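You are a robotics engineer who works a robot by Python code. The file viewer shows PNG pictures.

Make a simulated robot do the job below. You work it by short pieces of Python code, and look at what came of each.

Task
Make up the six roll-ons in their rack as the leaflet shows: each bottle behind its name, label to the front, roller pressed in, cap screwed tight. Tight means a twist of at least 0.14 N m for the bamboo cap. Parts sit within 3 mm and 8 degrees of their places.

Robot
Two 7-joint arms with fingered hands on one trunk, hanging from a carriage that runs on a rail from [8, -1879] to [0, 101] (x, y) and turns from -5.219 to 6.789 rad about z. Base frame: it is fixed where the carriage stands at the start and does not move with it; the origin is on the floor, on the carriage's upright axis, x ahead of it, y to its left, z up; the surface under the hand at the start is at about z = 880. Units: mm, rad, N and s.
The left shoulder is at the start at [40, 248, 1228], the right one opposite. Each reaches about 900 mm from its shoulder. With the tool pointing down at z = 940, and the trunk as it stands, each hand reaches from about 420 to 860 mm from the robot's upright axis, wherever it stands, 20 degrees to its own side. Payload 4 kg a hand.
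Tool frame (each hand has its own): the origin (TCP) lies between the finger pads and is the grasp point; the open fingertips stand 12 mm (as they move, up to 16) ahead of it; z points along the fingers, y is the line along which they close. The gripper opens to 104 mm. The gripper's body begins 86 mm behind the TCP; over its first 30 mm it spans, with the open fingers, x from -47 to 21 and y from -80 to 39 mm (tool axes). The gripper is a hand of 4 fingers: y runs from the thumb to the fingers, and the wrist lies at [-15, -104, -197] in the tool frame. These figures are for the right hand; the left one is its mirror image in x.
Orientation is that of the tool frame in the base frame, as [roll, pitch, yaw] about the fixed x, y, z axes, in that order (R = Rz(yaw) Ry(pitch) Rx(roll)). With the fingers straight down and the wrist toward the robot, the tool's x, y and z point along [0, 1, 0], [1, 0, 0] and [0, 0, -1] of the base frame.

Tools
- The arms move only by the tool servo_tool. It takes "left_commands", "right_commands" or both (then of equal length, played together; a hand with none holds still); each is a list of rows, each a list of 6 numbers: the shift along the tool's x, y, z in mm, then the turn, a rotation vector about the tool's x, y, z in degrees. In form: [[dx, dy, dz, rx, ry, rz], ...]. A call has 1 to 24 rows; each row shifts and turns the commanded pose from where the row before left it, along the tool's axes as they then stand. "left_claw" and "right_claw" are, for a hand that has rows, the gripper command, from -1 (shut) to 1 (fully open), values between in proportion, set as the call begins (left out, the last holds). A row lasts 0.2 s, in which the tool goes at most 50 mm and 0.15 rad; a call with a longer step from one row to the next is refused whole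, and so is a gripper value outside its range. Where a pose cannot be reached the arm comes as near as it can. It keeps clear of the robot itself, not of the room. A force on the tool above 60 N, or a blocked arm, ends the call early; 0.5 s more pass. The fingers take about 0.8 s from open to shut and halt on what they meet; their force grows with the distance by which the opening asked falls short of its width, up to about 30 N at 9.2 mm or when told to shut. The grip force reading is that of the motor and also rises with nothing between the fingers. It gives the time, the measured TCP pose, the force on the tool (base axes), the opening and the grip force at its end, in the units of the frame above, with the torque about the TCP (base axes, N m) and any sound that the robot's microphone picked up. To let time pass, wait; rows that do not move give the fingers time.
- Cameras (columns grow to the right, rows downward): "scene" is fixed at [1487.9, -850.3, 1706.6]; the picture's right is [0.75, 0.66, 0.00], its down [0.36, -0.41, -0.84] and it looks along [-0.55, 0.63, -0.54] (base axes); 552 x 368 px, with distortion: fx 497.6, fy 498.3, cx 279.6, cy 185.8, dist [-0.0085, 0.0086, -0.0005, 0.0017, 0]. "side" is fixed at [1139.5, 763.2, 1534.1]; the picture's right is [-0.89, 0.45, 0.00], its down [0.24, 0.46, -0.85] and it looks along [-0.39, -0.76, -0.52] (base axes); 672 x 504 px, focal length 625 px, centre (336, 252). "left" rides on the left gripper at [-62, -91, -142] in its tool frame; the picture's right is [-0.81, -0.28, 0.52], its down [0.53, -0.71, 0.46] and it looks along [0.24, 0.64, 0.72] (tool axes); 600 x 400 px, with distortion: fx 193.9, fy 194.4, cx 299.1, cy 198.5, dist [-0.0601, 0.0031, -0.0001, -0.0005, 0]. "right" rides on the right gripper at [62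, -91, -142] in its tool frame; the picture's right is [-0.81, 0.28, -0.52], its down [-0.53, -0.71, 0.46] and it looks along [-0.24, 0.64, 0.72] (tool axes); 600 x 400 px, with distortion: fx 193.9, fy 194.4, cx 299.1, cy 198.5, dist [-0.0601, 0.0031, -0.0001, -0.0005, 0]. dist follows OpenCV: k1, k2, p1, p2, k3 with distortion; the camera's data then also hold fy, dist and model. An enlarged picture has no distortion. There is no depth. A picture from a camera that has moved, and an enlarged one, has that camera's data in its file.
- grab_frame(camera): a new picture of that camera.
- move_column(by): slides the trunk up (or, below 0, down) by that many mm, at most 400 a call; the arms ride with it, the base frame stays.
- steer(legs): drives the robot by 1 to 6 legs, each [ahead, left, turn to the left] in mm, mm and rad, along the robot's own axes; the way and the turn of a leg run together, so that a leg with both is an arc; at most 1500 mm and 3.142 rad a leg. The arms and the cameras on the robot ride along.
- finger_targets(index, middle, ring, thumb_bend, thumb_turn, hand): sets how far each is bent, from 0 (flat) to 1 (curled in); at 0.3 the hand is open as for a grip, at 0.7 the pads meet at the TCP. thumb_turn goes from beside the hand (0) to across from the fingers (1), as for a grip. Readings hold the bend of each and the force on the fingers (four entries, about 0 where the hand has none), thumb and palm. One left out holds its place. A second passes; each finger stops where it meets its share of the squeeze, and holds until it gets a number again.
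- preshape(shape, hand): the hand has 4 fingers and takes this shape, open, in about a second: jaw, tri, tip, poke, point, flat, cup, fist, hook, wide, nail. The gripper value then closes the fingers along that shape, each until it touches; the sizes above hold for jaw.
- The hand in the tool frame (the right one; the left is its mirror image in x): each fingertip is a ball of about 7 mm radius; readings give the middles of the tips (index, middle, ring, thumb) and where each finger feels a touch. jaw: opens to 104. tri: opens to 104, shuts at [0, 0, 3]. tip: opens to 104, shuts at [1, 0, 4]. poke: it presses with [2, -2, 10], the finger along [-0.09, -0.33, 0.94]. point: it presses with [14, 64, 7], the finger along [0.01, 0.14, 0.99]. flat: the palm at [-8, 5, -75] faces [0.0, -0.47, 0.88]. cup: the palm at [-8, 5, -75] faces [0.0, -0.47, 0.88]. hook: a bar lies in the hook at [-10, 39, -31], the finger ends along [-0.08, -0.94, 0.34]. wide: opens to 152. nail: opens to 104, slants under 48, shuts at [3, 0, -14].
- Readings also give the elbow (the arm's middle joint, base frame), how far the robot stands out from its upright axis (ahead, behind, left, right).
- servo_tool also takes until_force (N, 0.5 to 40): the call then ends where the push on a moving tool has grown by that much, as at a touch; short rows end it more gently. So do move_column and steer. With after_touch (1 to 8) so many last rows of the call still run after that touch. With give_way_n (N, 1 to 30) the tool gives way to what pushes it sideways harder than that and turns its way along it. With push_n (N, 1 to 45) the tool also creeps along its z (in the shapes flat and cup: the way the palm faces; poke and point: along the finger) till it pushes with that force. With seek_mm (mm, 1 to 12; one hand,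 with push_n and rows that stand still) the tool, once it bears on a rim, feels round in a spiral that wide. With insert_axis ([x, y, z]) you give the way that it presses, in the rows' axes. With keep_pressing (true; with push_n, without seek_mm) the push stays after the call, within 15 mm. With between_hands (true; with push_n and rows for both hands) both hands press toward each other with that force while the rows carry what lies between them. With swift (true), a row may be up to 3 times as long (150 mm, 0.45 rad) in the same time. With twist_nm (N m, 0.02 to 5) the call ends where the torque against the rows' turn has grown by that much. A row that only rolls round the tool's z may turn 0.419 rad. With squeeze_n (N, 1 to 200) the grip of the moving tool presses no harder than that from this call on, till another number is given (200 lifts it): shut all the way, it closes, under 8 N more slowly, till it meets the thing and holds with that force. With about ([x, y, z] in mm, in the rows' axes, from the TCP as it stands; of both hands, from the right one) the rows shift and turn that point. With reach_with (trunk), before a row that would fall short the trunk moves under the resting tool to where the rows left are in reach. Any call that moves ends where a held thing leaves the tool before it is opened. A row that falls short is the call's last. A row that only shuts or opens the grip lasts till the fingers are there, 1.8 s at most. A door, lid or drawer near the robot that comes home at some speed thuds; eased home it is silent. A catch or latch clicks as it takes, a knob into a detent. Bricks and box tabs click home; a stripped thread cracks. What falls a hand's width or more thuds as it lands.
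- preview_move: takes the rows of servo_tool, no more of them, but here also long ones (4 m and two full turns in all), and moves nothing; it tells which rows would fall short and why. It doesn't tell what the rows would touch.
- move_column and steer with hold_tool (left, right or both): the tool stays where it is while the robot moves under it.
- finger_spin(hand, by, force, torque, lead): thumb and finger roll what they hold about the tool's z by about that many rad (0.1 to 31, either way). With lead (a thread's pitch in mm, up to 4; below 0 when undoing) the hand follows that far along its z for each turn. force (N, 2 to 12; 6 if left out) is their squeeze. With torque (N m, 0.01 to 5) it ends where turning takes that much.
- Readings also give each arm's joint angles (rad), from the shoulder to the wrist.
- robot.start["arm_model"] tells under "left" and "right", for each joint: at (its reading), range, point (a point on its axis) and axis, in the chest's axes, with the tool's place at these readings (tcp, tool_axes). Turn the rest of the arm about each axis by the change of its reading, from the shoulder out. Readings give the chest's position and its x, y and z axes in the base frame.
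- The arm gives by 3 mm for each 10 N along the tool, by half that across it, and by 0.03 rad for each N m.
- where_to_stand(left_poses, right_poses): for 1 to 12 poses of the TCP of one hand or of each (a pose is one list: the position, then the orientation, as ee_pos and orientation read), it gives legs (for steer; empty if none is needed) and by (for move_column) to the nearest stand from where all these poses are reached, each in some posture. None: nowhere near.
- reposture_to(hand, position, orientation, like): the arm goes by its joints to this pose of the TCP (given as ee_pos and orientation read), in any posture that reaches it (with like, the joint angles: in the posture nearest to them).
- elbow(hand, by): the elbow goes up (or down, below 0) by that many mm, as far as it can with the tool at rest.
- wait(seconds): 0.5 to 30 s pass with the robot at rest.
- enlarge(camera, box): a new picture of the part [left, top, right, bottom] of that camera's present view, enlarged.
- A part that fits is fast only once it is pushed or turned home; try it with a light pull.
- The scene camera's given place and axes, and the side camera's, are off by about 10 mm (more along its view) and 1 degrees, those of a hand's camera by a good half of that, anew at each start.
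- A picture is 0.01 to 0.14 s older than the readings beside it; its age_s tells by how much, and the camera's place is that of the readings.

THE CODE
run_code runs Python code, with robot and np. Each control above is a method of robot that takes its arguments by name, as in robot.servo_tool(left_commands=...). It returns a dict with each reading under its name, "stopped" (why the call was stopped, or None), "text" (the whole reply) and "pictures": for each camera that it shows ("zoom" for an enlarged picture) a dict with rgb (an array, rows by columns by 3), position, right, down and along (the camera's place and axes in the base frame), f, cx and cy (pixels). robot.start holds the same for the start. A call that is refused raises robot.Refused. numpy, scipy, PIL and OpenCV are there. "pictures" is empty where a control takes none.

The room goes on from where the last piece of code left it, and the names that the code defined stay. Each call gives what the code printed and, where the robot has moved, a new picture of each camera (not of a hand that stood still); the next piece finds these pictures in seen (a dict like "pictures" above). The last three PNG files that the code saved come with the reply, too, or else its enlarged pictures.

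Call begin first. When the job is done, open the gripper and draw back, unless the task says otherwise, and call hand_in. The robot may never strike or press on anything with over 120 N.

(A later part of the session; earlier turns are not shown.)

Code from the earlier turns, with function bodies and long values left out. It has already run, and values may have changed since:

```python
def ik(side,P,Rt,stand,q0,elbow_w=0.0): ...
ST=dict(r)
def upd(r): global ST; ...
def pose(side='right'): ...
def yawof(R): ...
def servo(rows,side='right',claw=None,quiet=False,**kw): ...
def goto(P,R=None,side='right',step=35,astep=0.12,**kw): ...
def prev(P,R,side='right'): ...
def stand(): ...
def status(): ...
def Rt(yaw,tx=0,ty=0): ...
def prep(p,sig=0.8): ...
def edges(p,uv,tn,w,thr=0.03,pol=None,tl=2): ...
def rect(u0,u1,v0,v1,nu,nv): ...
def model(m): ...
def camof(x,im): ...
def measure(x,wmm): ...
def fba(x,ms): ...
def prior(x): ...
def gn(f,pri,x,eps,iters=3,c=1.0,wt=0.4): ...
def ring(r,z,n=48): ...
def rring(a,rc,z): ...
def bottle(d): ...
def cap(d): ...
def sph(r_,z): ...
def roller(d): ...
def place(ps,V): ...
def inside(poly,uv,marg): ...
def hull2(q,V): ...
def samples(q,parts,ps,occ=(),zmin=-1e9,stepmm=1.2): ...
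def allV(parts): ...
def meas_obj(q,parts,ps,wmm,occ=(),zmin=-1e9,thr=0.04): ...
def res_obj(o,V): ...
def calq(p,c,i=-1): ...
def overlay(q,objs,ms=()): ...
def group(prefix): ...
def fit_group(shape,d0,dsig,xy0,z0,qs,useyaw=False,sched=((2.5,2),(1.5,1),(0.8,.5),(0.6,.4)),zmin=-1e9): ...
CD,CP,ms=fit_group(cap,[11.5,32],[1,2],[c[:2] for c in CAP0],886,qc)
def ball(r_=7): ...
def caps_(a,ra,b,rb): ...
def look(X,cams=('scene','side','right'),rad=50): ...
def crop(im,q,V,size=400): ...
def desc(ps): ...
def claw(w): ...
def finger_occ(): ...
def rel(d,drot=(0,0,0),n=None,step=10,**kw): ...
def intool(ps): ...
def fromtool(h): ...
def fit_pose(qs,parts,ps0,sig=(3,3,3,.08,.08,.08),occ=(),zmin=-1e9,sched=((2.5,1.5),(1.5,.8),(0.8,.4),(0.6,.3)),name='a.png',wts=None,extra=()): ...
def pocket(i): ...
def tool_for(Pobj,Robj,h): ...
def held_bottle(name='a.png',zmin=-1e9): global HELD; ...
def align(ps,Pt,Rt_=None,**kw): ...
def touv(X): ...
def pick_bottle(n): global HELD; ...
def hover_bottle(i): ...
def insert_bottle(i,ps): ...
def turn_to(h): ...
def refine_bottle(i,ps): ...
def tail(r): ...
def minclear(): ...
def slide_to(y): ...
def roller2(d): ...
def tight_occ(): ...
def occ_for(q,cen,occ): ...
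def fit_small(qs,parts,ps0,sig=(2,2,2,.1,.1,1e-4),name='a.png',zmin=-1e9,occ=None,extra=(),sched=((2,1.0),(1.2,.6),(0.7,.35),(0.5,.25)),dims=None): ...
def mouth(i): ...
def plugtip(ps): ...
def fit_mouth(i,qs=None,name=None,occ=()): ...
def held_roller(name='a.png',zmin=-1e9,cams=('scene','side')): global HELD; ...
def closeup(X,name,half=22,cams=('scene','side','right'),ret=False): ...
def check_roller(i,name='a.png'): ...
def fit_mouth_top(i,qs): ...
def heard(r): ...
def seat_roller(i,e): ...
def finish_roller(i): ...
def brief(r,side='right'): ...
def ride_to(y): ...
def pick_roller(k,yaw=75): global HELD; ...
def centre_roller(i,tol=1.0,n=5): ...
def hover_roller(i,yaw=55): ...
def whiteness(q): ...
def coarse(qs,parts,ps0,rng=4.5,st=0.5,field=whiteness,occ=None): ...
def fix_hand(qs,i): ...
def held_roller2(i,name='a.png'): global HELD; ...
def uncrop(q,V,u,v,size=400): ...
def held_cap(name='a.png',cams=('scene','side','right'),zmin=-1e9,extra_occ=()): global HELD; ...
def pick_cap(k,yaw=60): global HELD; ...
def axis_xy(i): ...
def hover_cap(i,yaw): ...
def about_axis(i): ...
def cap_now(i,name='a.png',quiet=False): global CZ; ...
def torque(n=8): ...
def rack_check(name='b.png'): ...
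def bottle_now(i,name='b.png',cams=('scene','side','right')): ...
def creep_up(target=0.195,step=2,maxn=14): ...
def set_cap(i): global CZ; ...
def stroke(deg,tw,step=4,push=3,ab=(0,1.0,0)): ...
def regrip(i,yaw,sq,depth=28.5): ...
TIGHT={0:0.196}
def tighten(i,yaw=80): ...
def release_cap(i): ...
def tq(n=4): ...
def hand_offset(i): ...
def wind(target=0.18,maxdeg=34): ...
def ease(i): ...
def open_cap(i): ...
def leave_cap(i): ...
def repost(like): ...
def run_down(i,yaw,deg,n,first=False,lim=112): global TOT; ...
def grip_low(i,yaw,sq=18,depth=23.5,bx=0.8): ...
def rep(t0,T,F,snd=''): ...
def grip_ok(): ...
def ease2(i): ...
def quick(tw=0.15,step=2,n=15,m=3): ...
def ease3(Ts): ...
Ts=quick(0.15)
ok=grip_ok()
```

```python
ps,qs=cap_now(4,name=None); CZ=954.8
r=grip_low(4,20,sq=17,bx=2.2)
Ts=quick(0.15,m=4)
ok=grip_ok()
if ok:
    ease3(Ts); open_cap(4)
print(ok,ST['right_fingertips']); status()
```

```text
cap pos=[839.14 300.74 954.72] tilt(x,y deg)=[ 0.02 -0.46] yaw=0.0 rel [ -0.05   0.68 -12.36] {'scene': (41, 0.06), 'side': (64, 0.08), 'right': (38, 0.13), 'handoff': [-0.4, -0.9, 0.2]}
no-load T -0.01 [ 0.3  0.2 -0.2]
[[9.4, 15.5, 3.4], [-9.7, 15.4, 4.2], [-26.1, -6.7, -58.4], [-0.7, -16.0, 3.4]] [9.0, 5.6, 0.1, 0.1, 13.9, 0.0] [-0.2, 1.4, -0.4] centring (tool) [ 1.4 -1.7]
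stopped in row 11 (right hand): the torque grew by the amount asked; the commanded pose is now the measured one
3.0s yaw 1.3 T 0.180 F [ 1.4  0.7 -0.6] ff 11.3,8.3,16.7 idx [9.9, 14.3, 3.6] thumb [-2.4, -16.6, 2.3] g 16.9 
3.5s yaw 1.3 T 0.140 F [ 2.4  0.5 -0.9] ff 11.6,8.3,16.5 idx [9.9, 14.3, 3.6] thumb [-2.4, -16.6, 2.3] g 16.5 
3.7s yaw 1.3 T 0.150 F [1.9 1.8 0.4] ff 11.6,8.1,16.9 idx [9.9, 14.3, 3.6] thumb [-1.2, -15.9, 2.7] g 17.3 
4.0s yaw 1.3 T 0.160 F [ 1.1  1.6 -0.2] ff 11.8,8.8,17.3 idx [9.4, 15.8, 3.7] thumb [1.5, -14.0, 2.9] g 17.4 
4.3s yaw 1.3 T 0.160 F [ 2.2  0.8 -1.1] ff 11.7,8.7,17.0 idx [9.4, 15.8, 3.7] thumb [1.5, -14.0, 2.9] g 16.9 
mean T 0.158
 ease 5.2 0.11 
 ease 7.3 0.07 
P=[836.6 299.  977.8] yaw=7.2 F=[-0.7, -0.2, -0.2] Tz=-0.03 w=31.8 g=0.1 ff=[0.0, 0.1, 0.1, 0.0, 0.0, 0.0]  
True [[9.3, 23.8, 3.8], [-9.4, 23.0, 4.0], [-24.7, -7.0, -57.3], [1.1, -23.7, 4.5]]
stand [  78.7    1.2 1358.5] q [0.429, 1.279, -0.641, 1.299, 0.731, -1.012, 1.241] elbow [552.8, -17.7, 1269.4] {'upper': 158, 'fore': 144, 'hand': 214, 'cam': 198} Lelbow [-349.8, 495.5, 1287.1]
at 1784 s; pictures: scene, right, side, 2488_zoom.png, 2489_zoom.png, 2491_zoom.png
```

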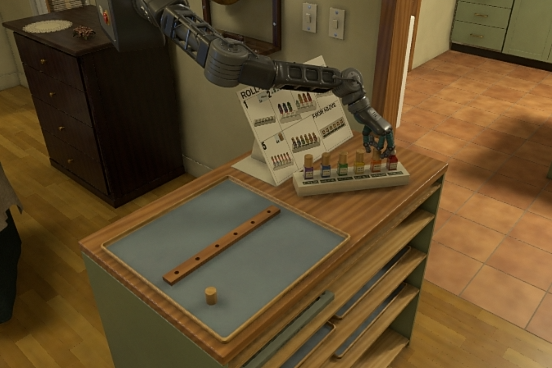

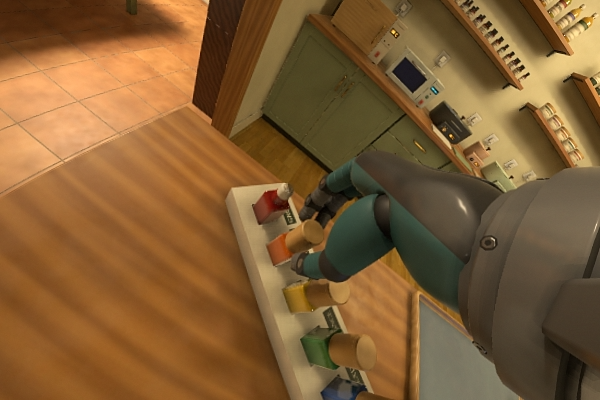

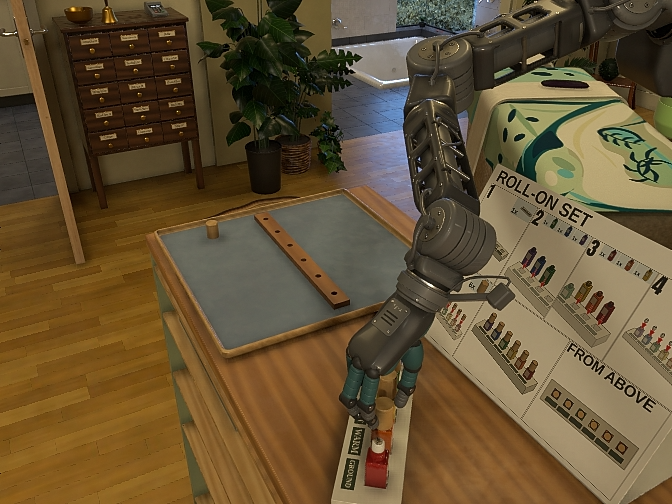

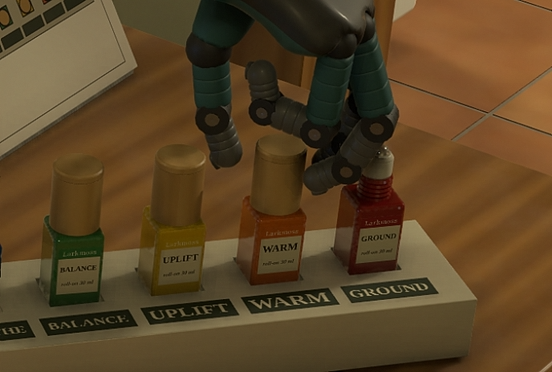

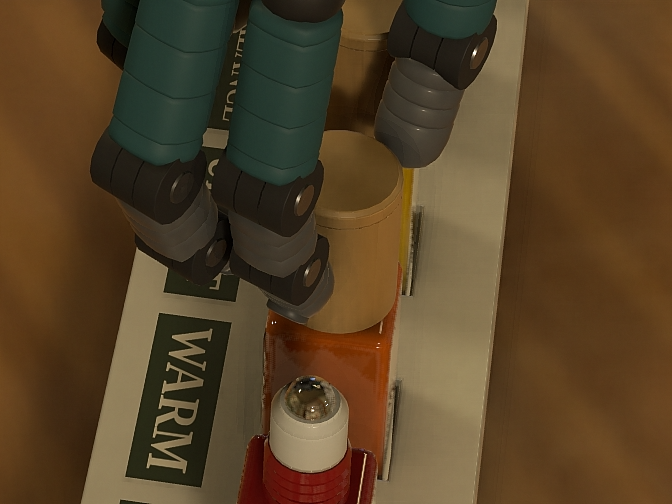

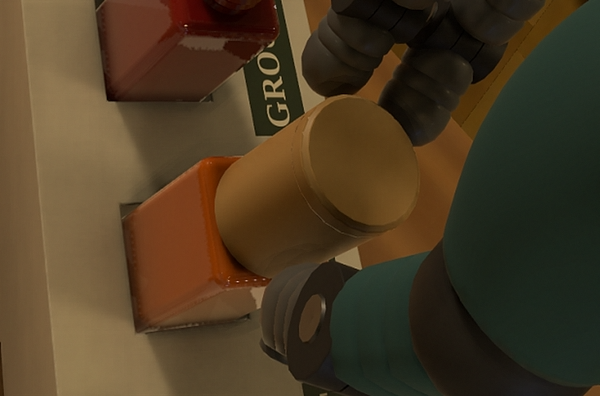

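```python
ps,qs=cap_now(4,name=None); CZ=954.8
r=grip_low(4,20,sq=18,bx=2.6)
Ts=quick(0.175,m=3)
ok=grip_ok()
if ok:
    ease3(Ts); open_cap(4)
print(ok,ST['right_fingertips']); status()
```

```text
cap pos=[839.43 301.5  954.72] tilt(x,y deg)=[-0.3 -0.3] yaw=-0.0 rel [  0.24   1.44 -12.36] {'scene': (53, 0.05), 'side': (52, 0.05), 'right': (44, 0.04), 'handoff': [0.4, 0.5, 0.1]}
no-load T 0.008 [ 0.4 -0.  -0.5]
[[8.5, 15.3, 4.0], [-8.7, 14.9, 2.5], [-24.7, -4.8, -65.0], [-0.2, -15.6, 3.1]] [7.9, 4.4, 0.0, 0.0, 11.4, 0.0] [-0.3, -0.5, 0.9] centring (tool) [-1.2  1.4]
stopped in row 13 (right hand): the torque grew by the amount asked; the commanded pose is now the measured one
4.1s yaw -4.3 T 0.210 F [-0.8 -0.3  0.1] ff 13.8,7.6,17.3 idx [9.9, 15.0, 4.3] thumb [-1.1, -15.7, 2.6] g 17.8 
4.4s yaw -4.3 T 0.140 F [-0.6 -0.3  0.4] ff 13.7,7.4,17.4 idx [9.9, 15.0, 4.3] thumb [-1.1, -15.7, 2.6] g 17.8 
4.9s yaw -4.3 T 0.180 F [-1.1 -0.5 -0.1] ff 14.4,7.6,17.8 idx [9.9, 15.0, 4.3] thumb [-1.1, -15.7, 2.6] g 17.2 
5.2s yaw -4.3 T 0.200 F [-1.1  0.   0.8] ff 15.2,8.1,18.9 idx [9.4, 14.3, 3.7] thumb [-0.2, -16.0, 3.0] g 18.5 
mean T 0.182
 ease -0.3 0.16 
 ease 1.5 0.1 
 ease 3.5 0.05 
P=[839.2 298.3 979.7] yaw=3.4 F=[0.1, -0.5, 0.2] Tz=0.03 w=32.0 g=0.0 ff=[0.1, 0.0, 0.0, 0.1, 0.0, 0.1]  
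True [[9.1, 22.7, 4.5], [-8.8, 23.0, 4.1], [-25.4, -6.9, -56.1], [-0.2, -23.9, 2.8]]
stand [  79.1    1.2 1359.5] q [0.447, 1.246, -0.616, 1.274, 0.707, -1.075, 1.262] elbow [553.2, -13.5, 1258.9] {'upper': 150, 'fore': 139, 'hand': 218, 'cam': 206} Lelbow [-349.8, 495.5, 1287.1]
at 1803 s; pictures: scene, right, side, 2531_zoom.png, 2532_zoom.png, 2534_zoom.png
```

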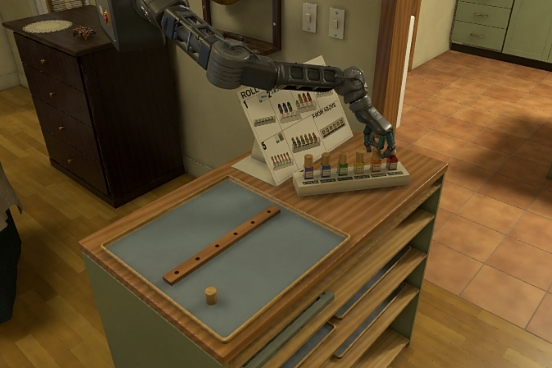

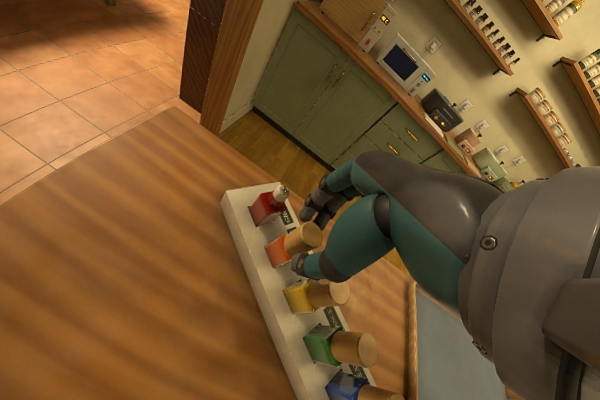

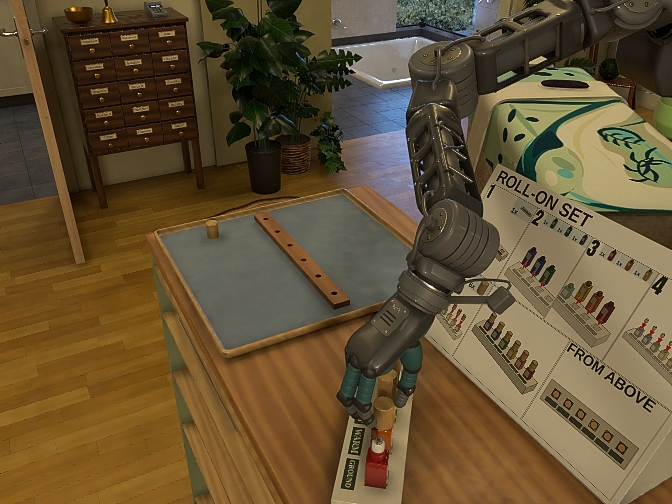

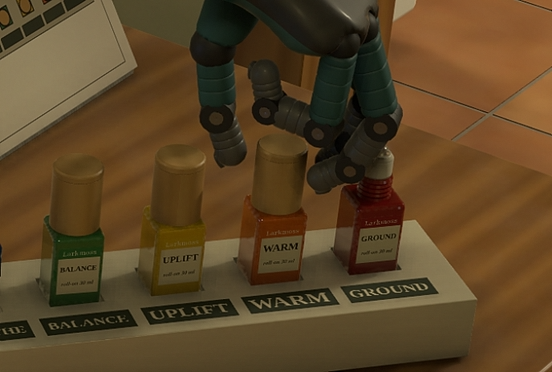

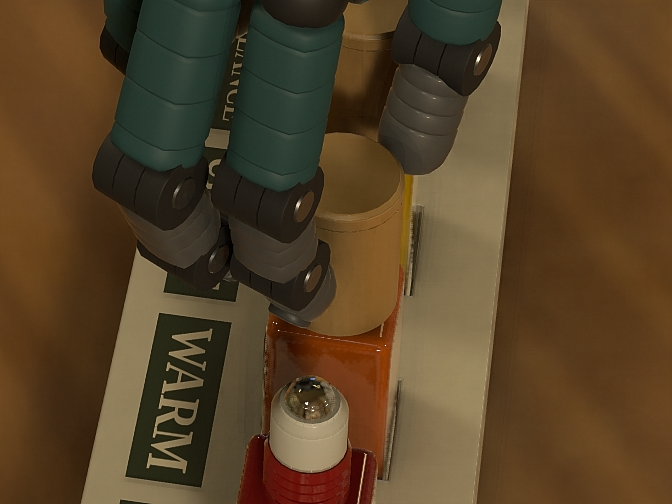

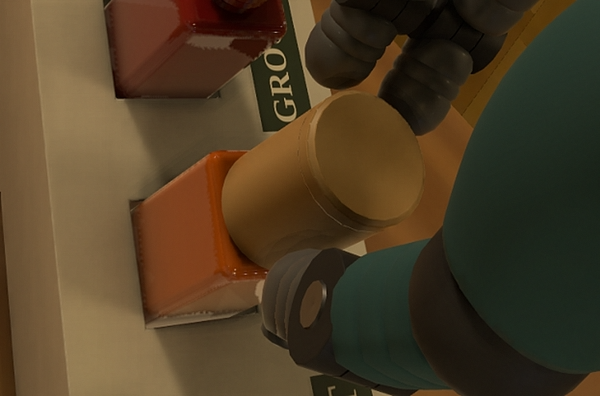

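```python
TIGHT[4]=0.182
leave_cap(4); rack_check(name=None); status()
r=goto((850,270,1055),Rt(50)); status(); assert not r['stopped']
turn_to(1.0)
r=goto((850,150,1055),Rt(55)); status(); assert not r['stopped']
turn_to(0.8)
r=goto((830,10,1055),Rt(55)); status(); assert not r['stopped']
ride_to(-290); 
r=goto((790,-350,1170),Rt(45)); status()
r=upd(robot.move_column(by=1330-stand()[2],hold_tool='right')); status()
P,R=pose(); qt,e=ik('right',P,R,stand(),np.array([1.4,1.6,-1.3,1.3,1.6,-0.9,-0.3])); print(qt.round(2),e)
```

```text
bottle 4 pos=[839.04 300.59 893.79] tilt(x,y deg)=[0.1  0.17] yaw=-39.6 off pocket [-0.45  0.21] yaw off -1.9 {'scene': (105, 0.03), 'side': (20, 0.2), 'right': (29, 0.11), 'handoff': [-0.1, -0.1, -0.0]}
cap pos=[839.2  301.11 954.79] tilt(x,y deg)=[0.09 0.15] yaw=-0.0 rel [  0.03   0.31 -12.18] {'scene': (92, 0.07), 'side': (82, 0.09), 'right': (69, 0.18), 'handoff': [0.1, 0.4, 0.1]}
rack shift [-0.05 -0.1 ] turn deg -0.01 res 0.14 278
stand [  79.2    1.2 1359.4] q [0.475, 1.319, -0.572, 1.353, 0.768, -1.166, 1.225] elbow [559.6, -26.0, 1283.2] {'upper': 172, 'fore': 166, 'hand': 246, 'cam': 235} Lelbow [-349.8, 495.5, 1287.1]
P=[ 848.6  270.8 1053.5] yaw=50.1 F=[-0.4, -0.1, 0.0] Tz=-0.02 w=32.1 g=0.0 ff=[0.0, 0.0, 0.0, 0.1, 0.0, 0.1]  
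stand [  79.1    1.2 1359.5] q [0.288, 1.569, -0.592, 1.279, 1.634, -0.639, 0.037] elbow [563.4, -62.6, 1351.3] {'upper': 232, 'fore': 227, 'hand': 262, 'cam': 241} Lelbow [-349.8, 495.5, 1287.1]
stand [  79.     1.  1359.5] q [0.737, 1.079, -0.576, 1.105, 1.183, -0.955, -0.047] elbow [534.4, -61.1, 1253.9] {'upper': 171, 'fore': 162, 'hand': 262, 'cam': 241} Lelbow [-257.5, 556.4, 1289.9]
P=[ 850.7  150.6 1056.6] yaw=54.9 F=[0.3, -0.2, 0.1] Tz=-0.05 w=32.1 g=0.0 ff=[0.0, 0.0, 0.1, 0.0, 0.1, 0.1]  
stand [  79.2    1.  1359.4] q [0.323, 1.408, -0.428, 1.237, 1.642, -0.794, -0.314] elbow [522.2, -156.4, 1308.0] {'upper': 259, 'fore': 241, 'hand': 266, 'cam': 245} Lelbow [-257.5, 556.4, 1289.9]
stand [  79.2    0.8 1359.5] q [0.813, 0.967, -0.553, 1.028, 1.279, -1.038, -0.391] elbow [501.2, -130.3, 1242.1] {'upper': 219, 'fore': 199, 'hand': 265, 'cam': 246} Lelbow [-159.1, 597.0, 1290.8]
P=[ 829.8   10.7 1055.7] yaw=55.2 F=[0.1, 0.4, 0.4] Tz=0.04 w=32.1 g=0.1 ff=[0.0, 0.1, 0.0, 0.0, 0.0, 0.0]  
stand [  79.2    0.8 1359.4] q [0.335, 1.325, -0.34, 1.23, 1.662, -0.916, -0.529] elbow [467.4, -243.1, 1286.9] {'upper': 319, 'fore': 293, 'hand': 255, 'cam': 249} Lelbow [-157.6, 598.0, 1291.3]
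P=[ 831.7 -359.4 1056.4] yaw=55.0 F=[0.4, -0.1, 0.1] Tz=-0.01 w=32.1 g=0.1 ff=[0.0, 0.0, 0.1, 0.1, 0.0, 0.1]  
stand [-289.3    0.8 1357.6] q [0.34, 1.323, -0.342, 1.23, 1.658, -0.92, -0.527] elbow [468.1, -608.9, 1284.0] {'upper': 616, 'fore': 604, 'hand': 494, 'cam': 520} Lelbow [-157.3, 230.7, 1291.8]
>> 
P=[ 791.2 -352.5 1169.4] yaw=45.2 F=[-0.2, 0.4, 0.3] Tz=0.0 w=32.1 g=0.0 ff=[0.0, 0.0, 0.0, 0.1, 0.0, 0.0]  
stand [-289.5    0.8 1357.6] q [0.209, 1.775, -0.382, 1.576, 1.829, -0.757, -0.087] elbow [452.6, -646.6, 1416.2] {'upper': 616, 'fore': 598, 'hand': 498, 'cam': 506} Lelbow [-156.1, 232.8, 1288.6]
stand [-289.2    0.8 1334.8] q [0.232, 1.785, -0.349, 1.571, 1.84, -0.815, -0.089] elbow [446.9, -648.1, 1399.5] {'upper': 609, 'fore': 598, 'hand': 497, 'cam': 506} Lelbow [-159.7, 233.4, 1266.5]
[ 1.39  1.62 -1.31  1.56  1.62 -1.   -0.06] 0.0006551561655141931
at 1820 s; pictures: scene, right, left, side, b.png
```

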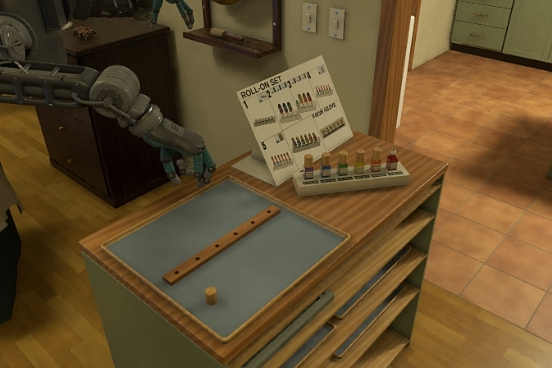

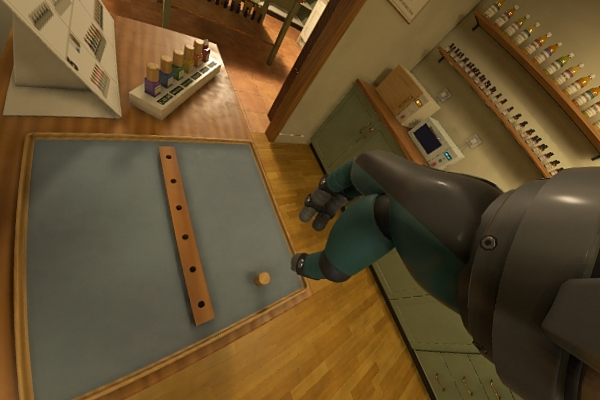

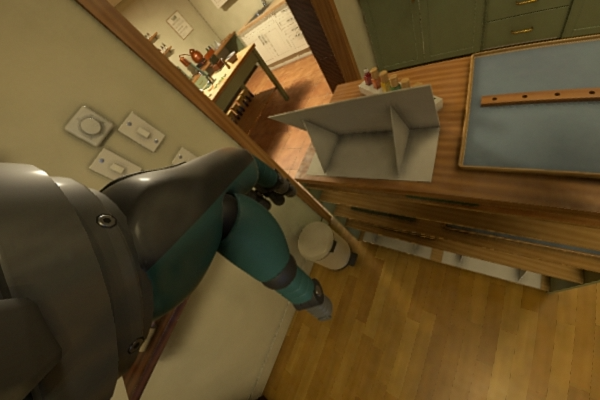

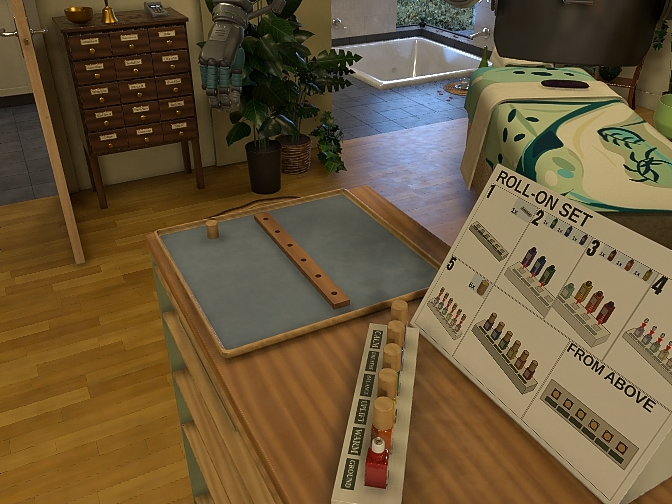

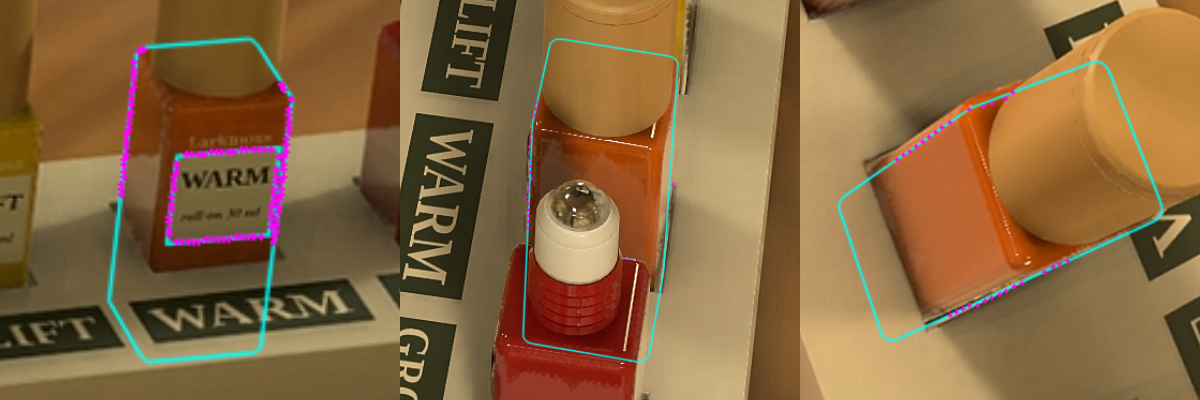

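```python
repost([1.4,1.6,-1.3,1.3,1.6,-0.9,-0.3])
r=goto((CP[0][0],CP[0][1],1040),Rt(45)); status()
print(prev((CP[0][0],CP[0][1],914),Rt(45)))
assert ST['right_joint angles'][0]>0.4
ps=pick_cap(0,yaw=45); status(); print(ST['right_finger forces'])
```

```text
P=[ 791.4 -352.  1168.5] yaw=45.4 F=[-0.1, -0.1, -0.3] Tz=0.04 w=32.1 g=0.1 ff=[0.0, 0.0, 0.1, 0.2, 0.1, 0.0]  
stand [-290.3    0.8 1322.4] q [0.96, 1.635, -0.885, 1.567, 1.644, -1.0, -0.059] elbow [447.7, -651.0, 1336.3] {'upper': 606, 'fore': 598, 'hand': 498, 'cam': 507} Lelbow [-151.9, 233.2, 1259.9]
P=[ 847.5 -367.3 1042.1] yaw=45.0 F=[0.1, 0.2, 0.1] Tz=-0.01 w=32.1 g=0.0 ff=[0.0, 0.0, 0.0, 0.1, 0.0, 0.1]  
stand [-289.2    0.8 1329.4] q [0.857, 1.454, -1.019, 1.251, 1.733, -0.768, -0.302] elbow [473.6, -616.4, 1302.5] {'upper': 607, 'fore': 599, 'hand': 504, 'cam': 511} Lelbow [-163.1, 234.3, 1265.6]
every row is in reach
right fingertips at the last pose, as now bent (base frame): [[854.0, -347.0, 910.0], [867.0, -360.0, 910.0], [857.0, -393.0, 969.0], [827.0, -387.0, 911.0]]
None
stand [-289.1    0.8 1329.3] q [0.757, 1.393, -1.045, 1.182, 1.791, -0.641, -0.377] elbow [478.3, -609.1, 1280.6] {'upper': 607, 'fore': 585, 'hand': 490, 'cam': 499} Lelbow [-163.1, 234.3, 1265.6]
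P=[ 845.3 -367.9  936.8] yaw=45.0 F=[0.1, 0.3, -0.4] Tz=-0.01 w=34.5 g=0.0 ff=[0.0, 0.0, 0.0, 0.0, 0.0, 0.1]  
offset [  1.18  -1.29 -51.38] {'right': (54, 0.09), 'handoff': [0.0, -0.0, 0.0]}
offset [ -0.23   0.31 -51.79] {'right': (56, 0.13), 'handoff': [0.0, -0.0, -0.0]}
P=[ 844.7 -368.5  913.4] yaw=45.0 F=[0.7, 0.1, 0.0] Tz=0.0 w=34.5 g=0.0 ff=[0.0, 0.0, 0.1, 0.0, 0.0, 0.1]  
P=[ 846.4 -369.4  915.4] yaw=45.0 F=[-0.1, -0.3, 0.9] Tz=0.01 w=15.4 g=6.9 ff=[3.3, 4.7, 0.0, 0.0, 7.3, 0.1]  
[[7.2, 15.0, 4.1], [-8.6, 16.9, 3.4], [-24.8, -6.1, -62.8], [-0.4, -17.0, 3.2]]
P=[ 846.  -368.3  965.4] yaw=45.0 F=[-0.4, -0.1, 0.6] Tz=-0.01 w=16.3 g=6.6 ff=[3.1, 4.3, 0.1, 0.0, 7.2, 0.1]  
pos=[ 847.   -368.65  935.1 ] tilt(x,y deg)=[-0.99  1.26] yaw=0.0 {'scene': (39, 0.09), 'side': (51, 0.12), 'right': (26, 0.16), 'handoff': [0.6, -1.0, 0.2]}
   in tool [-0.95  0.38 30.31] tilt [1.59 0.35]
stand [-289.2    0.8 1329.3] q [0.792, 1.45, -0.965, 1.251, 1.728, -0.757, -0.304] elbow [476.4, -616.7, 1295.2] {'upper': 607, 'fore': 597, 'hand': 503, 'cam': 510} Lelbow [-163.1, 234.3, 1265.6]
[2.8, 4.1, 0.1, 0.1, 6.6, 0.0]
at 1834 s; pictures: scene, right, side, c.png
```

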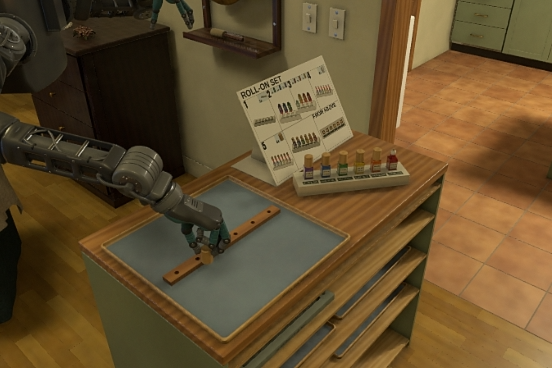

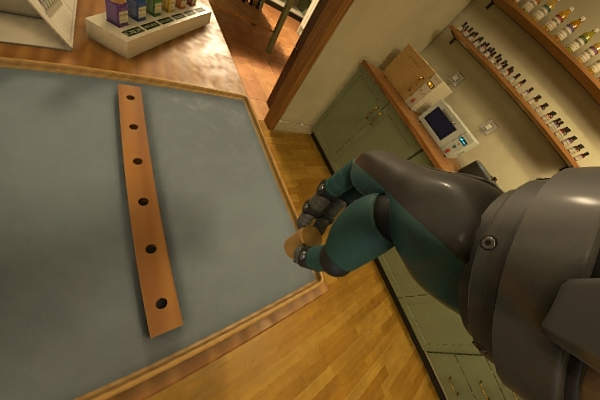

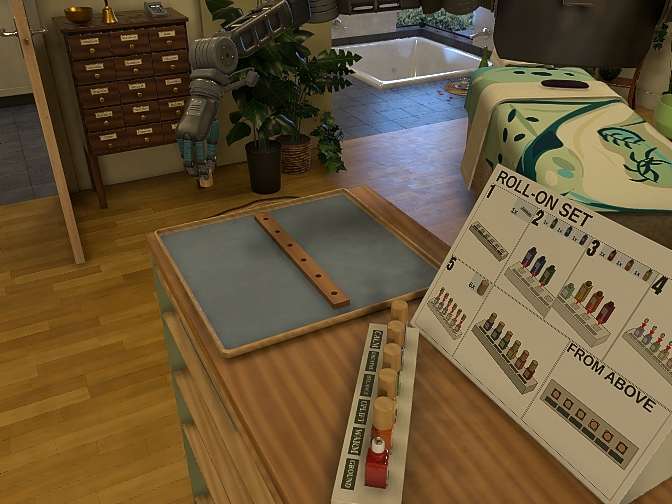

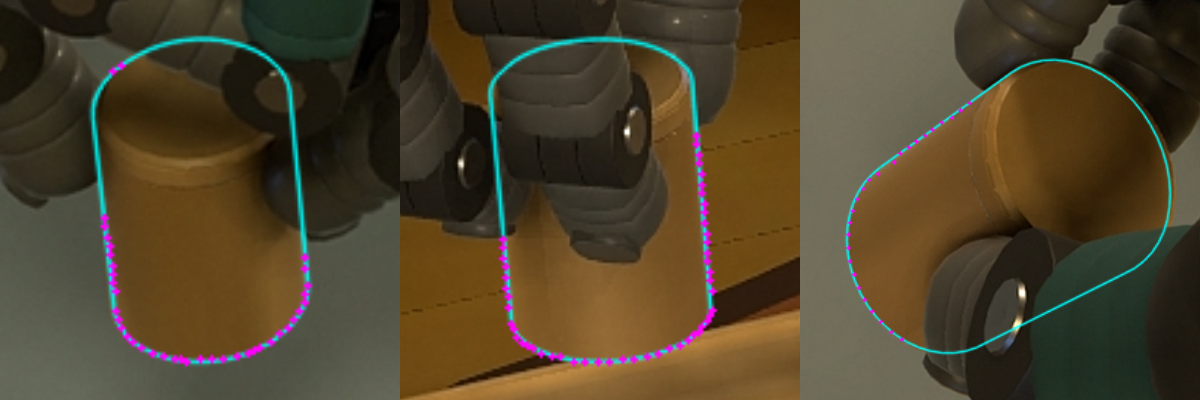

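```python
r=rel([0,0,15],n=1,quiet=True)
ride_to(85)
r=goto((850,150,1050),Rt(55)); status(); assert not r['stopped']
r=upd(robot.move_column(by=1372-stand()[2],hold_tool='right')); status()
turn_to(0.95)
r=goto((865,240,1050),Rt(55)); status(); assert not r['stopped']
turn_to(1.1)
r=goto((870,315,1050),Rt(58)); status(); assert not r['stopped']
turn_to(1.21); slide_to(86); status(); print('left hand',pose('left')[0])
print(prev(np.r_[axis_xy(5)[:2],978],Rt(62)))
ps=held_cap(name=None)
ps=hover_cap(5,62)
print(ST['right_fingertips'],ST['right_finger forces'])
closeup(np.r_[axis_xy(5)[:2],985],'c.png',half=45);
```

```text
P=[ 844.3    5.2 1049.8] yaw=44.9 F=[0.8, 0.2, -0.3] Tz=0.0 w=16.9 g=9.0 ff=[3.6, 5.7, 0.0, 0.1, 8.6, 0.0]  
stand [  85.8    0.8 1329.9] q [0.808, 1.461, -0.949, 1.262, 1.719, -0.787, -0.293] elbow [472.8, -244.8, 1302.8] {'upper': 316, 'fore': 294, 'hand': 264, 'cam': 248} Lelbow [-160.6, 608.4, 1269.9]
>> 
P=[ 848.4  149.2 1048.8] yaw=55.1 F=[0.4, 0.1, -0.8] Tz=-0.01 w=16.2 g=8.7 ff=[3.7, 5.4, 0.0, 0.0, 8.5, 0.0]  
stand [  86.     0.8 1329.9] q [1.009, 1.096, -0.922, 1.065, 1.491, -0.956, -0.344] elbow [512.9, -145.2, 1255.1] {'upper': 233, 'fore': 212, 'hand': 261, 'cam': 242} Lelbow [-162.1, 607.7, 1268.1]
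stand [  86.4    0.8 1370.7] q [0.97, 1.068, -0.962, 1.012, 1.529, -0.874, -0.387] elbow [510.6, -136.3, 1285.6] {'upper': 246, 'fore': 219, 'hand': 260, 'cam': 241} Lelbow [-161.9, 607.7, 1306.9]
stand [  86.4     0.95 1370.6 ] q [0.742, 1.37, -0.909, 1.182, 1.703, -0.749, -0.349] elbow [521.3, -145.8, 1316.3] {'upper': 266, 'fore': 241, 'hand': 261, 'cam': 242} Lelbow [-241.1, 575.0, 1312.4]
P=[ 865.   238.6 1051.1] yaw=54.8 F=[-0.4, -0.3, -0.8] Tz=0.03 w=16.2 g=9.7 ff=[3.5, 6.0, 0.1, 0.0, 8.9, 0.1]  
stand [  86.2     0.95 1370.7 ] q [0.946, 1.087, -0.904, 0.946, 1.471, -0.867, -0.305] elbow [536.3, -64.8, 1288.1] {'upper': 195, 'fore': 187, 'hand': 276, 'cam': 257} Lelbow [-241.1, 575.0, 1312.4]
stand [  86.3    1.1 1370.7] q [0.686, 1.386, -0.85, 1.108, 1.679, -0.738, -0.281] elbow [551.9, -74.7, 1320.9] {'upper': 222, 'fore': 216, 'hand': 276, 'cam': 256} Lelbow [-312.6, 534.4, 1306.8]
P=[ 871.1  315.3 1050.4] yaw=57.8 F=[0.2, -0.7, 0.0] Tz=0.01 w=16.1 g=9.2 ff=[3.3, 6.4, 0.0, 0.0, 8.7, 0.0]  
stand [  86.3    1.1 1370.7] q [0.892, 1.134, -0.833, 0.881, 1.496, -0.862, -0.333] elbow [551.7, 1.8, 1289.5] {'upper': 165, 'fore': 167, 'hand': 281, 'cam': 263} Lelbow [-312.6, 534.4, 1306.8]
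stand [  86.3     1.21 1370.6 ] q [0.665, 1.354, -0.78, 1.0, 1.681, -0.768, -0.325] elbow [565.2, -8.7, 1314.0] {'upper': 188, 'fore': 193, 'hand': 280, 'cam': 263} Lelbow [-357.6, 499.4, 1311.4]
stand [  86.3     1.21 1370.6 ] q [0.665, 1.354, -0.78, 1.0, 1.681, -0.768, -0.325] elbow [565.2, -8.7, 1314.0] {'upper': 188, 'fore': 193, 'hand': 280, 'cam': 263} Lelbow [-357.6, 499.4, 1311.4]
left hand [ -20.   520.4 1304.4]
every row is in reach
right fingertips at the last pose, as now bent (base frame): [[869.0, 358.0, 974.0], [886.0, 351.0, 974.0], [891.0, 326.0, 1043.0], [862.0, 326.0, 975.0]]
None
pos=[ 871.65  316.45 1021.07] tilt(x,y deg)=[-0.21  1.45] yaw=13.2 {'scene': (47, 0.09), 'side': (15, 0.29), 'right': (22, 0.19), 'handoff': [0.8, -0.1, 0.4]}
   in tool [-0.06  0.49 29.63] tilt [0.94 1.27]
P=[ 869.5  340.3 1035.4] yaw=61.8 F=[0.2, 0.5, -0.4] Tz=0.02 w=16.1 g=9.5 ff=[3.2, 6.3, 0.0, 0.0, 8.8, 0.0]  
stand [  86.2     1.21 1370.7 ] q [0.735, 1.239, -0.764, 0.878, 1.649, -0.813, -0.442] elbow [562.7, 24.2, 1295.1] {'upper': 163, 'fore': 166, 'hand': 272, 'cam': 257} Lelbow [-356.1, 501.0, 1310.2]
pos=[871.65 342.75 988.56] tilt(x,y deg)=[0.14 0.33] yaw=17.4 {'scene': (50, 0.11), 'side': (10, 0.05), 'right': (23, 0.1), 'handoff': [-0.0, 0.2, 0.0]}
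   in tool [ 0.08  0.1  30.24] tilt [0.08 0.39]
err [ -0.93  -1.08 -21.57]
pos=[871.55 342.54 988.68] tilt(x,y deg)=[-0.88 -0.29] yaw=17.4 {'scene': (45, 0.13), 'side': (15, 0.19), 'right': (23, 0.1), 'handoff': [0.2, -0.2, 0.1]}
   in tool [-0.23  1.74 29.62] tilt [ 0.59 -0.64]
err [ -0.82  -0.86 -21.68]
pos=[871.1  341.61 988.46] tilt(x,y deg)=[-1.23 -0.51] yaw=17.4 {'scene': (46, 0.13), 'side': (16, 0.06), 'right': (23, 0.05), 'handoff': [0.2, -0.5, -0.0]}
   in tool [-0.82  2.47 29.94] tilt [ 0.8  -0.99]
err [ -0.38   0.06 -21.47]
[[9.2, 15.0, 3.4], [-10.4, 14.9, 3.3], [-24.9, -3.6, -65.3], [-0.2, -17.1, 3.8]] [2.3, 5.8, 0.1, 0.1, 8.5, 0.0]
at 1851 s; pictures: scene, right, left, side, a.png, c.png
```

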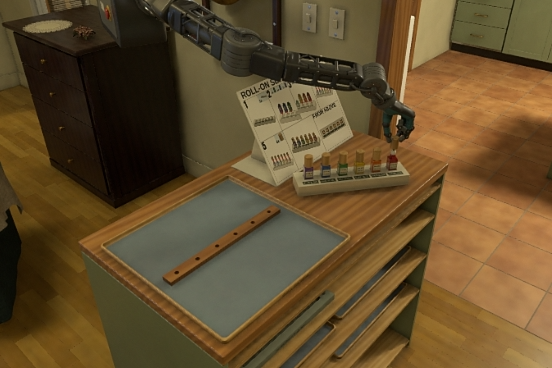

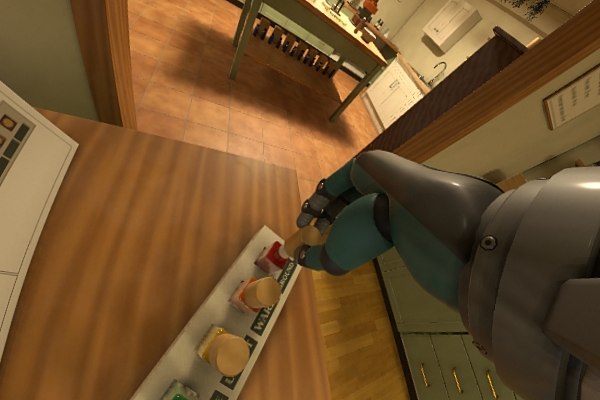

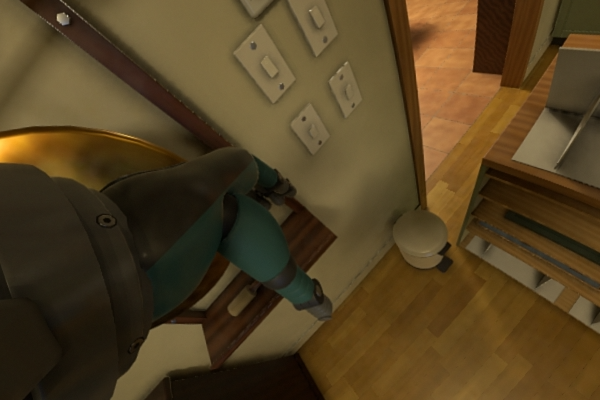

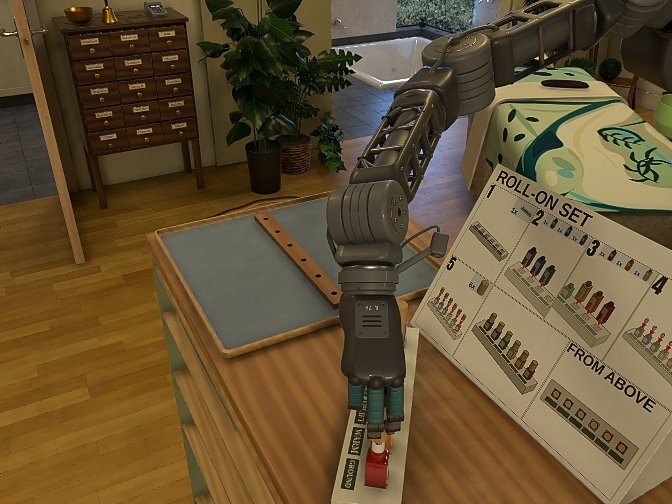

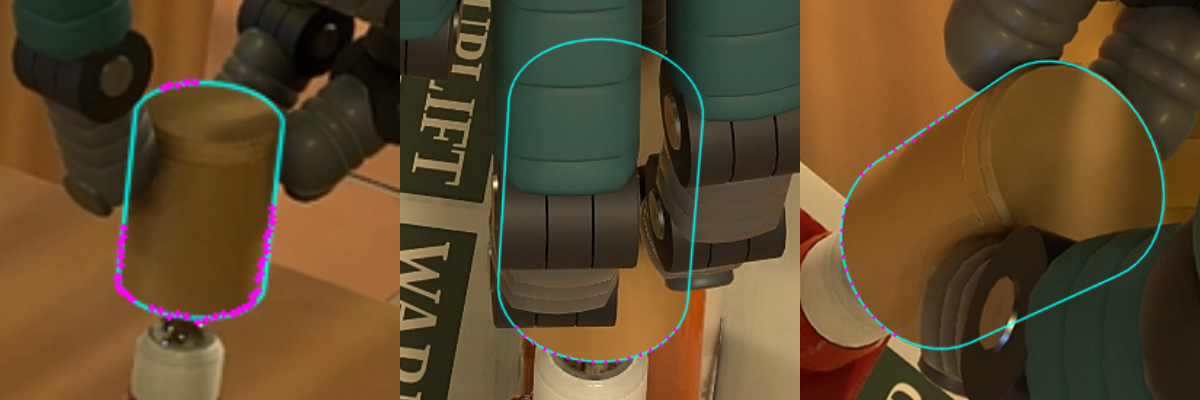

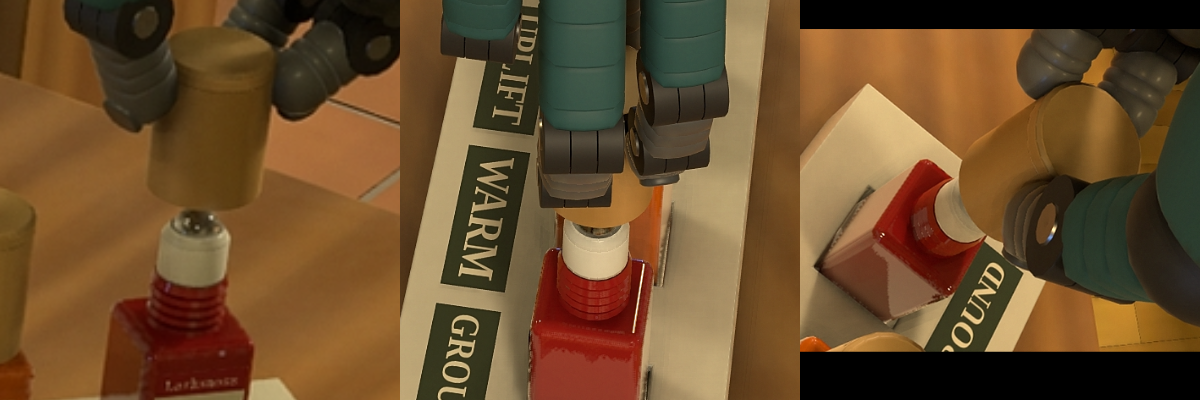

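```python
ps=set_cap(5); rm=ps[:3]-axis_xy(5)
if -5.8<rm[2]<-3.6 and np.linalg.norm(rm[:2])<1.5:
    r=run_down(5,62,68,3,first=True,lim=115)
status()
```

```text
P=[ 868.4  339.8 1001.4] yaw=62.3 F=[0.7, 0.5, 0.1] Tz=0.02 w=16.2 g=9.0 ff=[2.3, 5.8, 0.1, 0.0, 8.5, 0.0]  
P=[870.1 339.9 991.3] yaw=62.3 F=[-0.7, 0.5, 0.8] Tz=-0.03 w=15.9 g=9.1 ff=[2.7, 6.1, 0.0, 0.0, 9.0, 0.1] STOP stopped in row 12 (right hand): the force on the tool changed by as mu 
pos=[871.5  341.64 961.96] tilt(x,y deg)=[-1.26  0.17] yaw=17.4 {'scene': (46, 0.13), 'side': (12, 0.1), 'right': (25, 0.06), 'handoff': [0.3, -0.8, -0.1]}
   in tool [-0.4   2.12 29.35] tilt [ 1.13 -0.28]
rel mouth [ 0.78 -0.03 -5.04]
turned 68 total 68 z 961.81 off [-0.24  0.77] tilt [-0.5  -0.24] Tz 0.01 F [1.0, 0.1, 2.4] ff 3.8,6.6,8.8 q1 0.798 clear 131  
turned 68 total 136 z 961.22 off [0.32 0.63] tilt [-0.17 -0.47] Tz 0.02 F [-0.1, 0.9, 2.1] ff 7.1,5.3,10.8 q1 0.777 clear 126  
turned 68 total 204 z 960.73 off [0.24 0.62] tilt [-0.19 -0.29] Tz 0.02 F [-0.9, 1.2, 2.5] ff 5.9,5.7,11.0 q1 0.74 clear 121  
stand [  86.6     1.21 1370.6 ] q [0.74, 1.063, -0.766, 0.963, 0.623, -1.14, 1.271] elbow [550.6, 66.5, 1257.1] {'upper': 121, 'fore': 122, 'hand': 248, 'cam': 245} Lelbow [-355.9, 500.2, 1313.3]
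at 1878 s; pictures: scene, right, side, a.png
```

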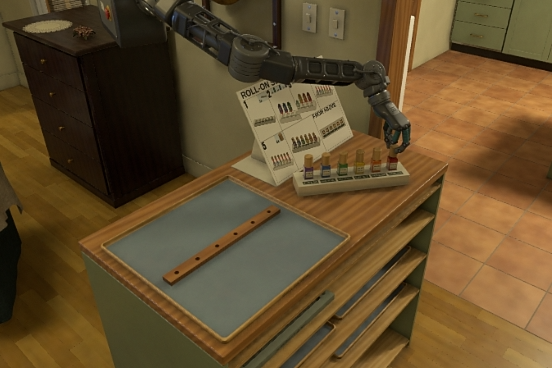

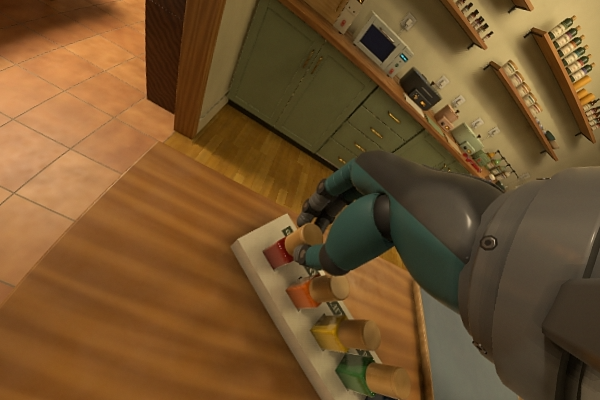

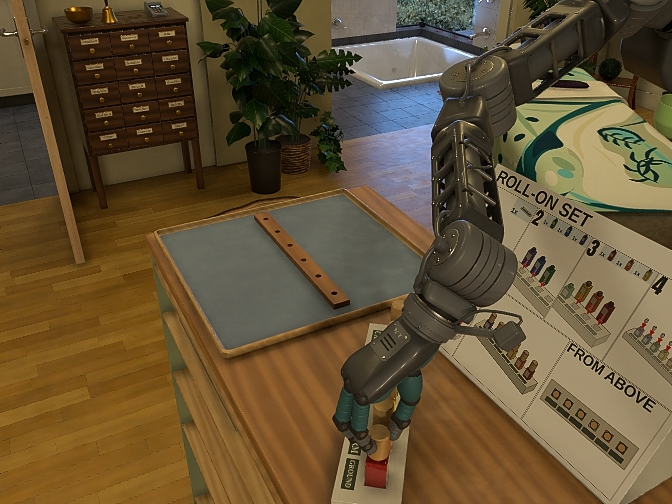

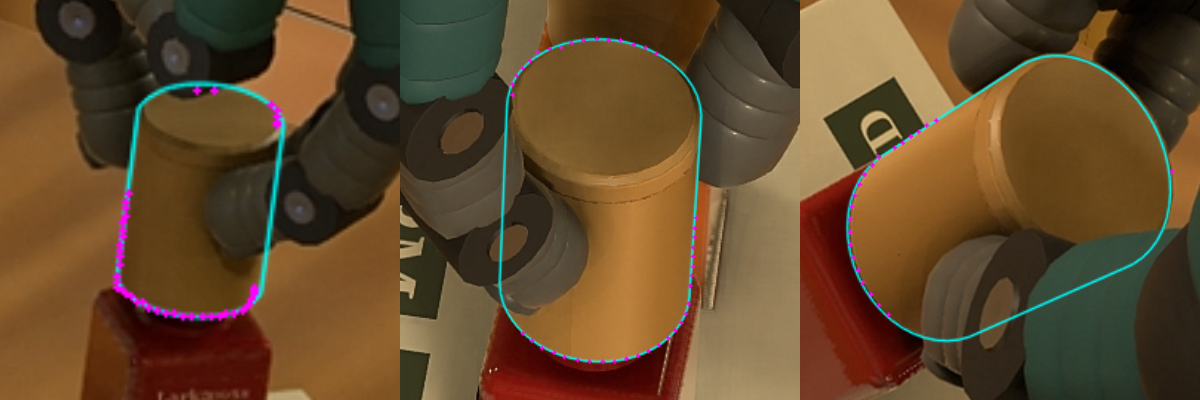

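```python
r2=servo([[0]*6]*2,claw=claw(33),quiet=True); r2=upd(robot.elbow(hand='right',by=35)); status()
assert ST['right_joint angles'][0]>0.4
r=run_down(5,62,60,18,lim=122); status()
ps,qs=cap_now(5)
```

```text
stand [  86.3     1.21 1370.8 ] q [0.948, 1.127, -1.162, 0.963, 0.796, -1.07, 1.363] elbow [558.5, 67.8, 1284.1] {'upper': 150, 'fore': 152, 'hand': 248, 'cam': 245} Lelbow [-355.9, 500.2, 1313.3]
turned 60 total 264 z 960.47 off [1.   0.87] tilt [ 0.09 -0.26] Tz 0.06 F [-0.1, 0.4, 2.6] ff 5.9,4.3,9.5 q1 0.92 clear 154  
turned 60 total 323 z 959.98 off [0.23 0.32] tilt [ 0.06 -0.22] Tz 0.04 F [0.1, 0.0, 2.8] ff 5.4,4.2,9.2 q1 0.878 clear 150  
turned 60 total 384 z 959.58 off [0.59 0.7 ] tilt [ 0.02 -0.11] Tz 0.05 F [-0.6, -0.3, 2.3] ff 6.7,5.5,10.5 q1 0.841 clear 146  
turned 60 total 443 z 959.26 off [-0.27  0.24] tilt [-0.4 -0.4] Tz 0.0 F [1.2, 0.6, 3.9] ff 5.1,5.4,9.1 q1 0.81 clear 142  
turned 60 total 504 z 959.20 off [-1.76  0.12] tilt [-0.9  -0.55] Tz 0.05 F [1.2, -0.5, 3.3] ff 5.6,7.4,11.1 q1 0.773 clear 138  
turned 60 total 563 z 958.47 off [-0.58 -0.26] tilt [-0.33 -0.46] Tz 0.04 F [0.4, 0.8, 3.2] ff 5.2,5.4,9.1 q1 0.749 clear 135  
turned 60 total 623 z 958.04 off [-0.16  1.11] tilt [-0.55  0.26] Tz 0.03 F [1.0, -0.8, 2.7] ff 6.0,5.9,9.9 q1 0.73 clear 130  
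turned 60 total 683 z 957.69 off [-0.48 -0.05] tilt [-0.29 -0.26] Tz 0.02 F [1.2, 0.9, 3.1] ff 6.4,5.2,10.0 q1 0.702 clear 126  
turned 60 total 743 z 957.20 off [-0.38  0.1 ] tilt [-0.42 -0.34] Tz 0.02 F [0.6, 0.4, 2.3] ff 6.3,5.7,10.3 q1 0.668 clear 122  
turned 60 total 803 z 956.87 off [-0.55  1.08] tilt [-0.66  0.06] Tz 0.0 F [1.4, -0.6, 2.7] ff 6.1,6.3,10.0 q1 0.665 clear 118  
  elbow up 146 0.86
turned 60 total 864 z 956.36 off [-0.08  0.17] tilt [-0.43 -0.41] Tz 0.04 F [2.2, 1.4, 2.8] ff 5.8,5.3,10.0 q1 0.873 clear 148  
turned 60 total 924 z 955.86 off [0.19 0.51] tilt [-0.17  0.04] Tz 0.01 F [-0.4, -0.8, 4.4] ff 6.0,5.3,10.9 q1 0.838 clear 143  
turned 60 total 984 z 955.57 off [-0.   -0.12] tilt [-0.13 -0.44] Tz 0.03 F [0.4, 1.2, 4.4] ff 5.5,5.7,9.3 q1 0.803 clear 139  
turned 60 total 1044 z 955.09 off [-0.18  0.21] tilt [-0.18 -0.23] Tz 0.0 F [1.3, 0.4, 2.9] ff 5.0,5.6,9.1 q1 0.78 clear 134  
turned 60 total 1103 z 954.78 off [ 0.03 -0.  ] tilt [-0.07 -0.13] Tz 0.1 F [0.8, 1.4, 2.8] ff 4.8,7.0,9.1 q1 0.745 clear 131  
turned 20 total 1123 z 954.64 off [0.34 0.47] tilt [0.14 0.13] Tz 0.11 F [-1.0, 0.1, 0.8] ff 6.7,4.5,10.5 q1 0.639 clear 145  stopped in row 6 (right hand): the torque grew by the amount asked; the commanded pose is now the measured one
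stand [  85.1     1.21 1369.5 ] q [0.639, 1.201, -0.777, 0.941, 1.281, -0.677, 0.176] elbow [556.7, 25.8, 1273.4] {'upper': 145, 'fore': 146, 'hand': 249, 'cam': 222} Lelbow [-356.7, 501.4, 1307.9]
cap pos=[871.05 342.15 954.63] tilt(x,y deg)=[0.21 0.1 ] yaw=-0.0 rel [  0.33   0.48 -12.36] {'scene': (49, 0.09), 'side': (28, 0.07), 'right': (27, 0.07), 'handoff': [-0.3, -0.4, -0.2]}
at 2029 s; pictures: scene, right, side, a.png
```

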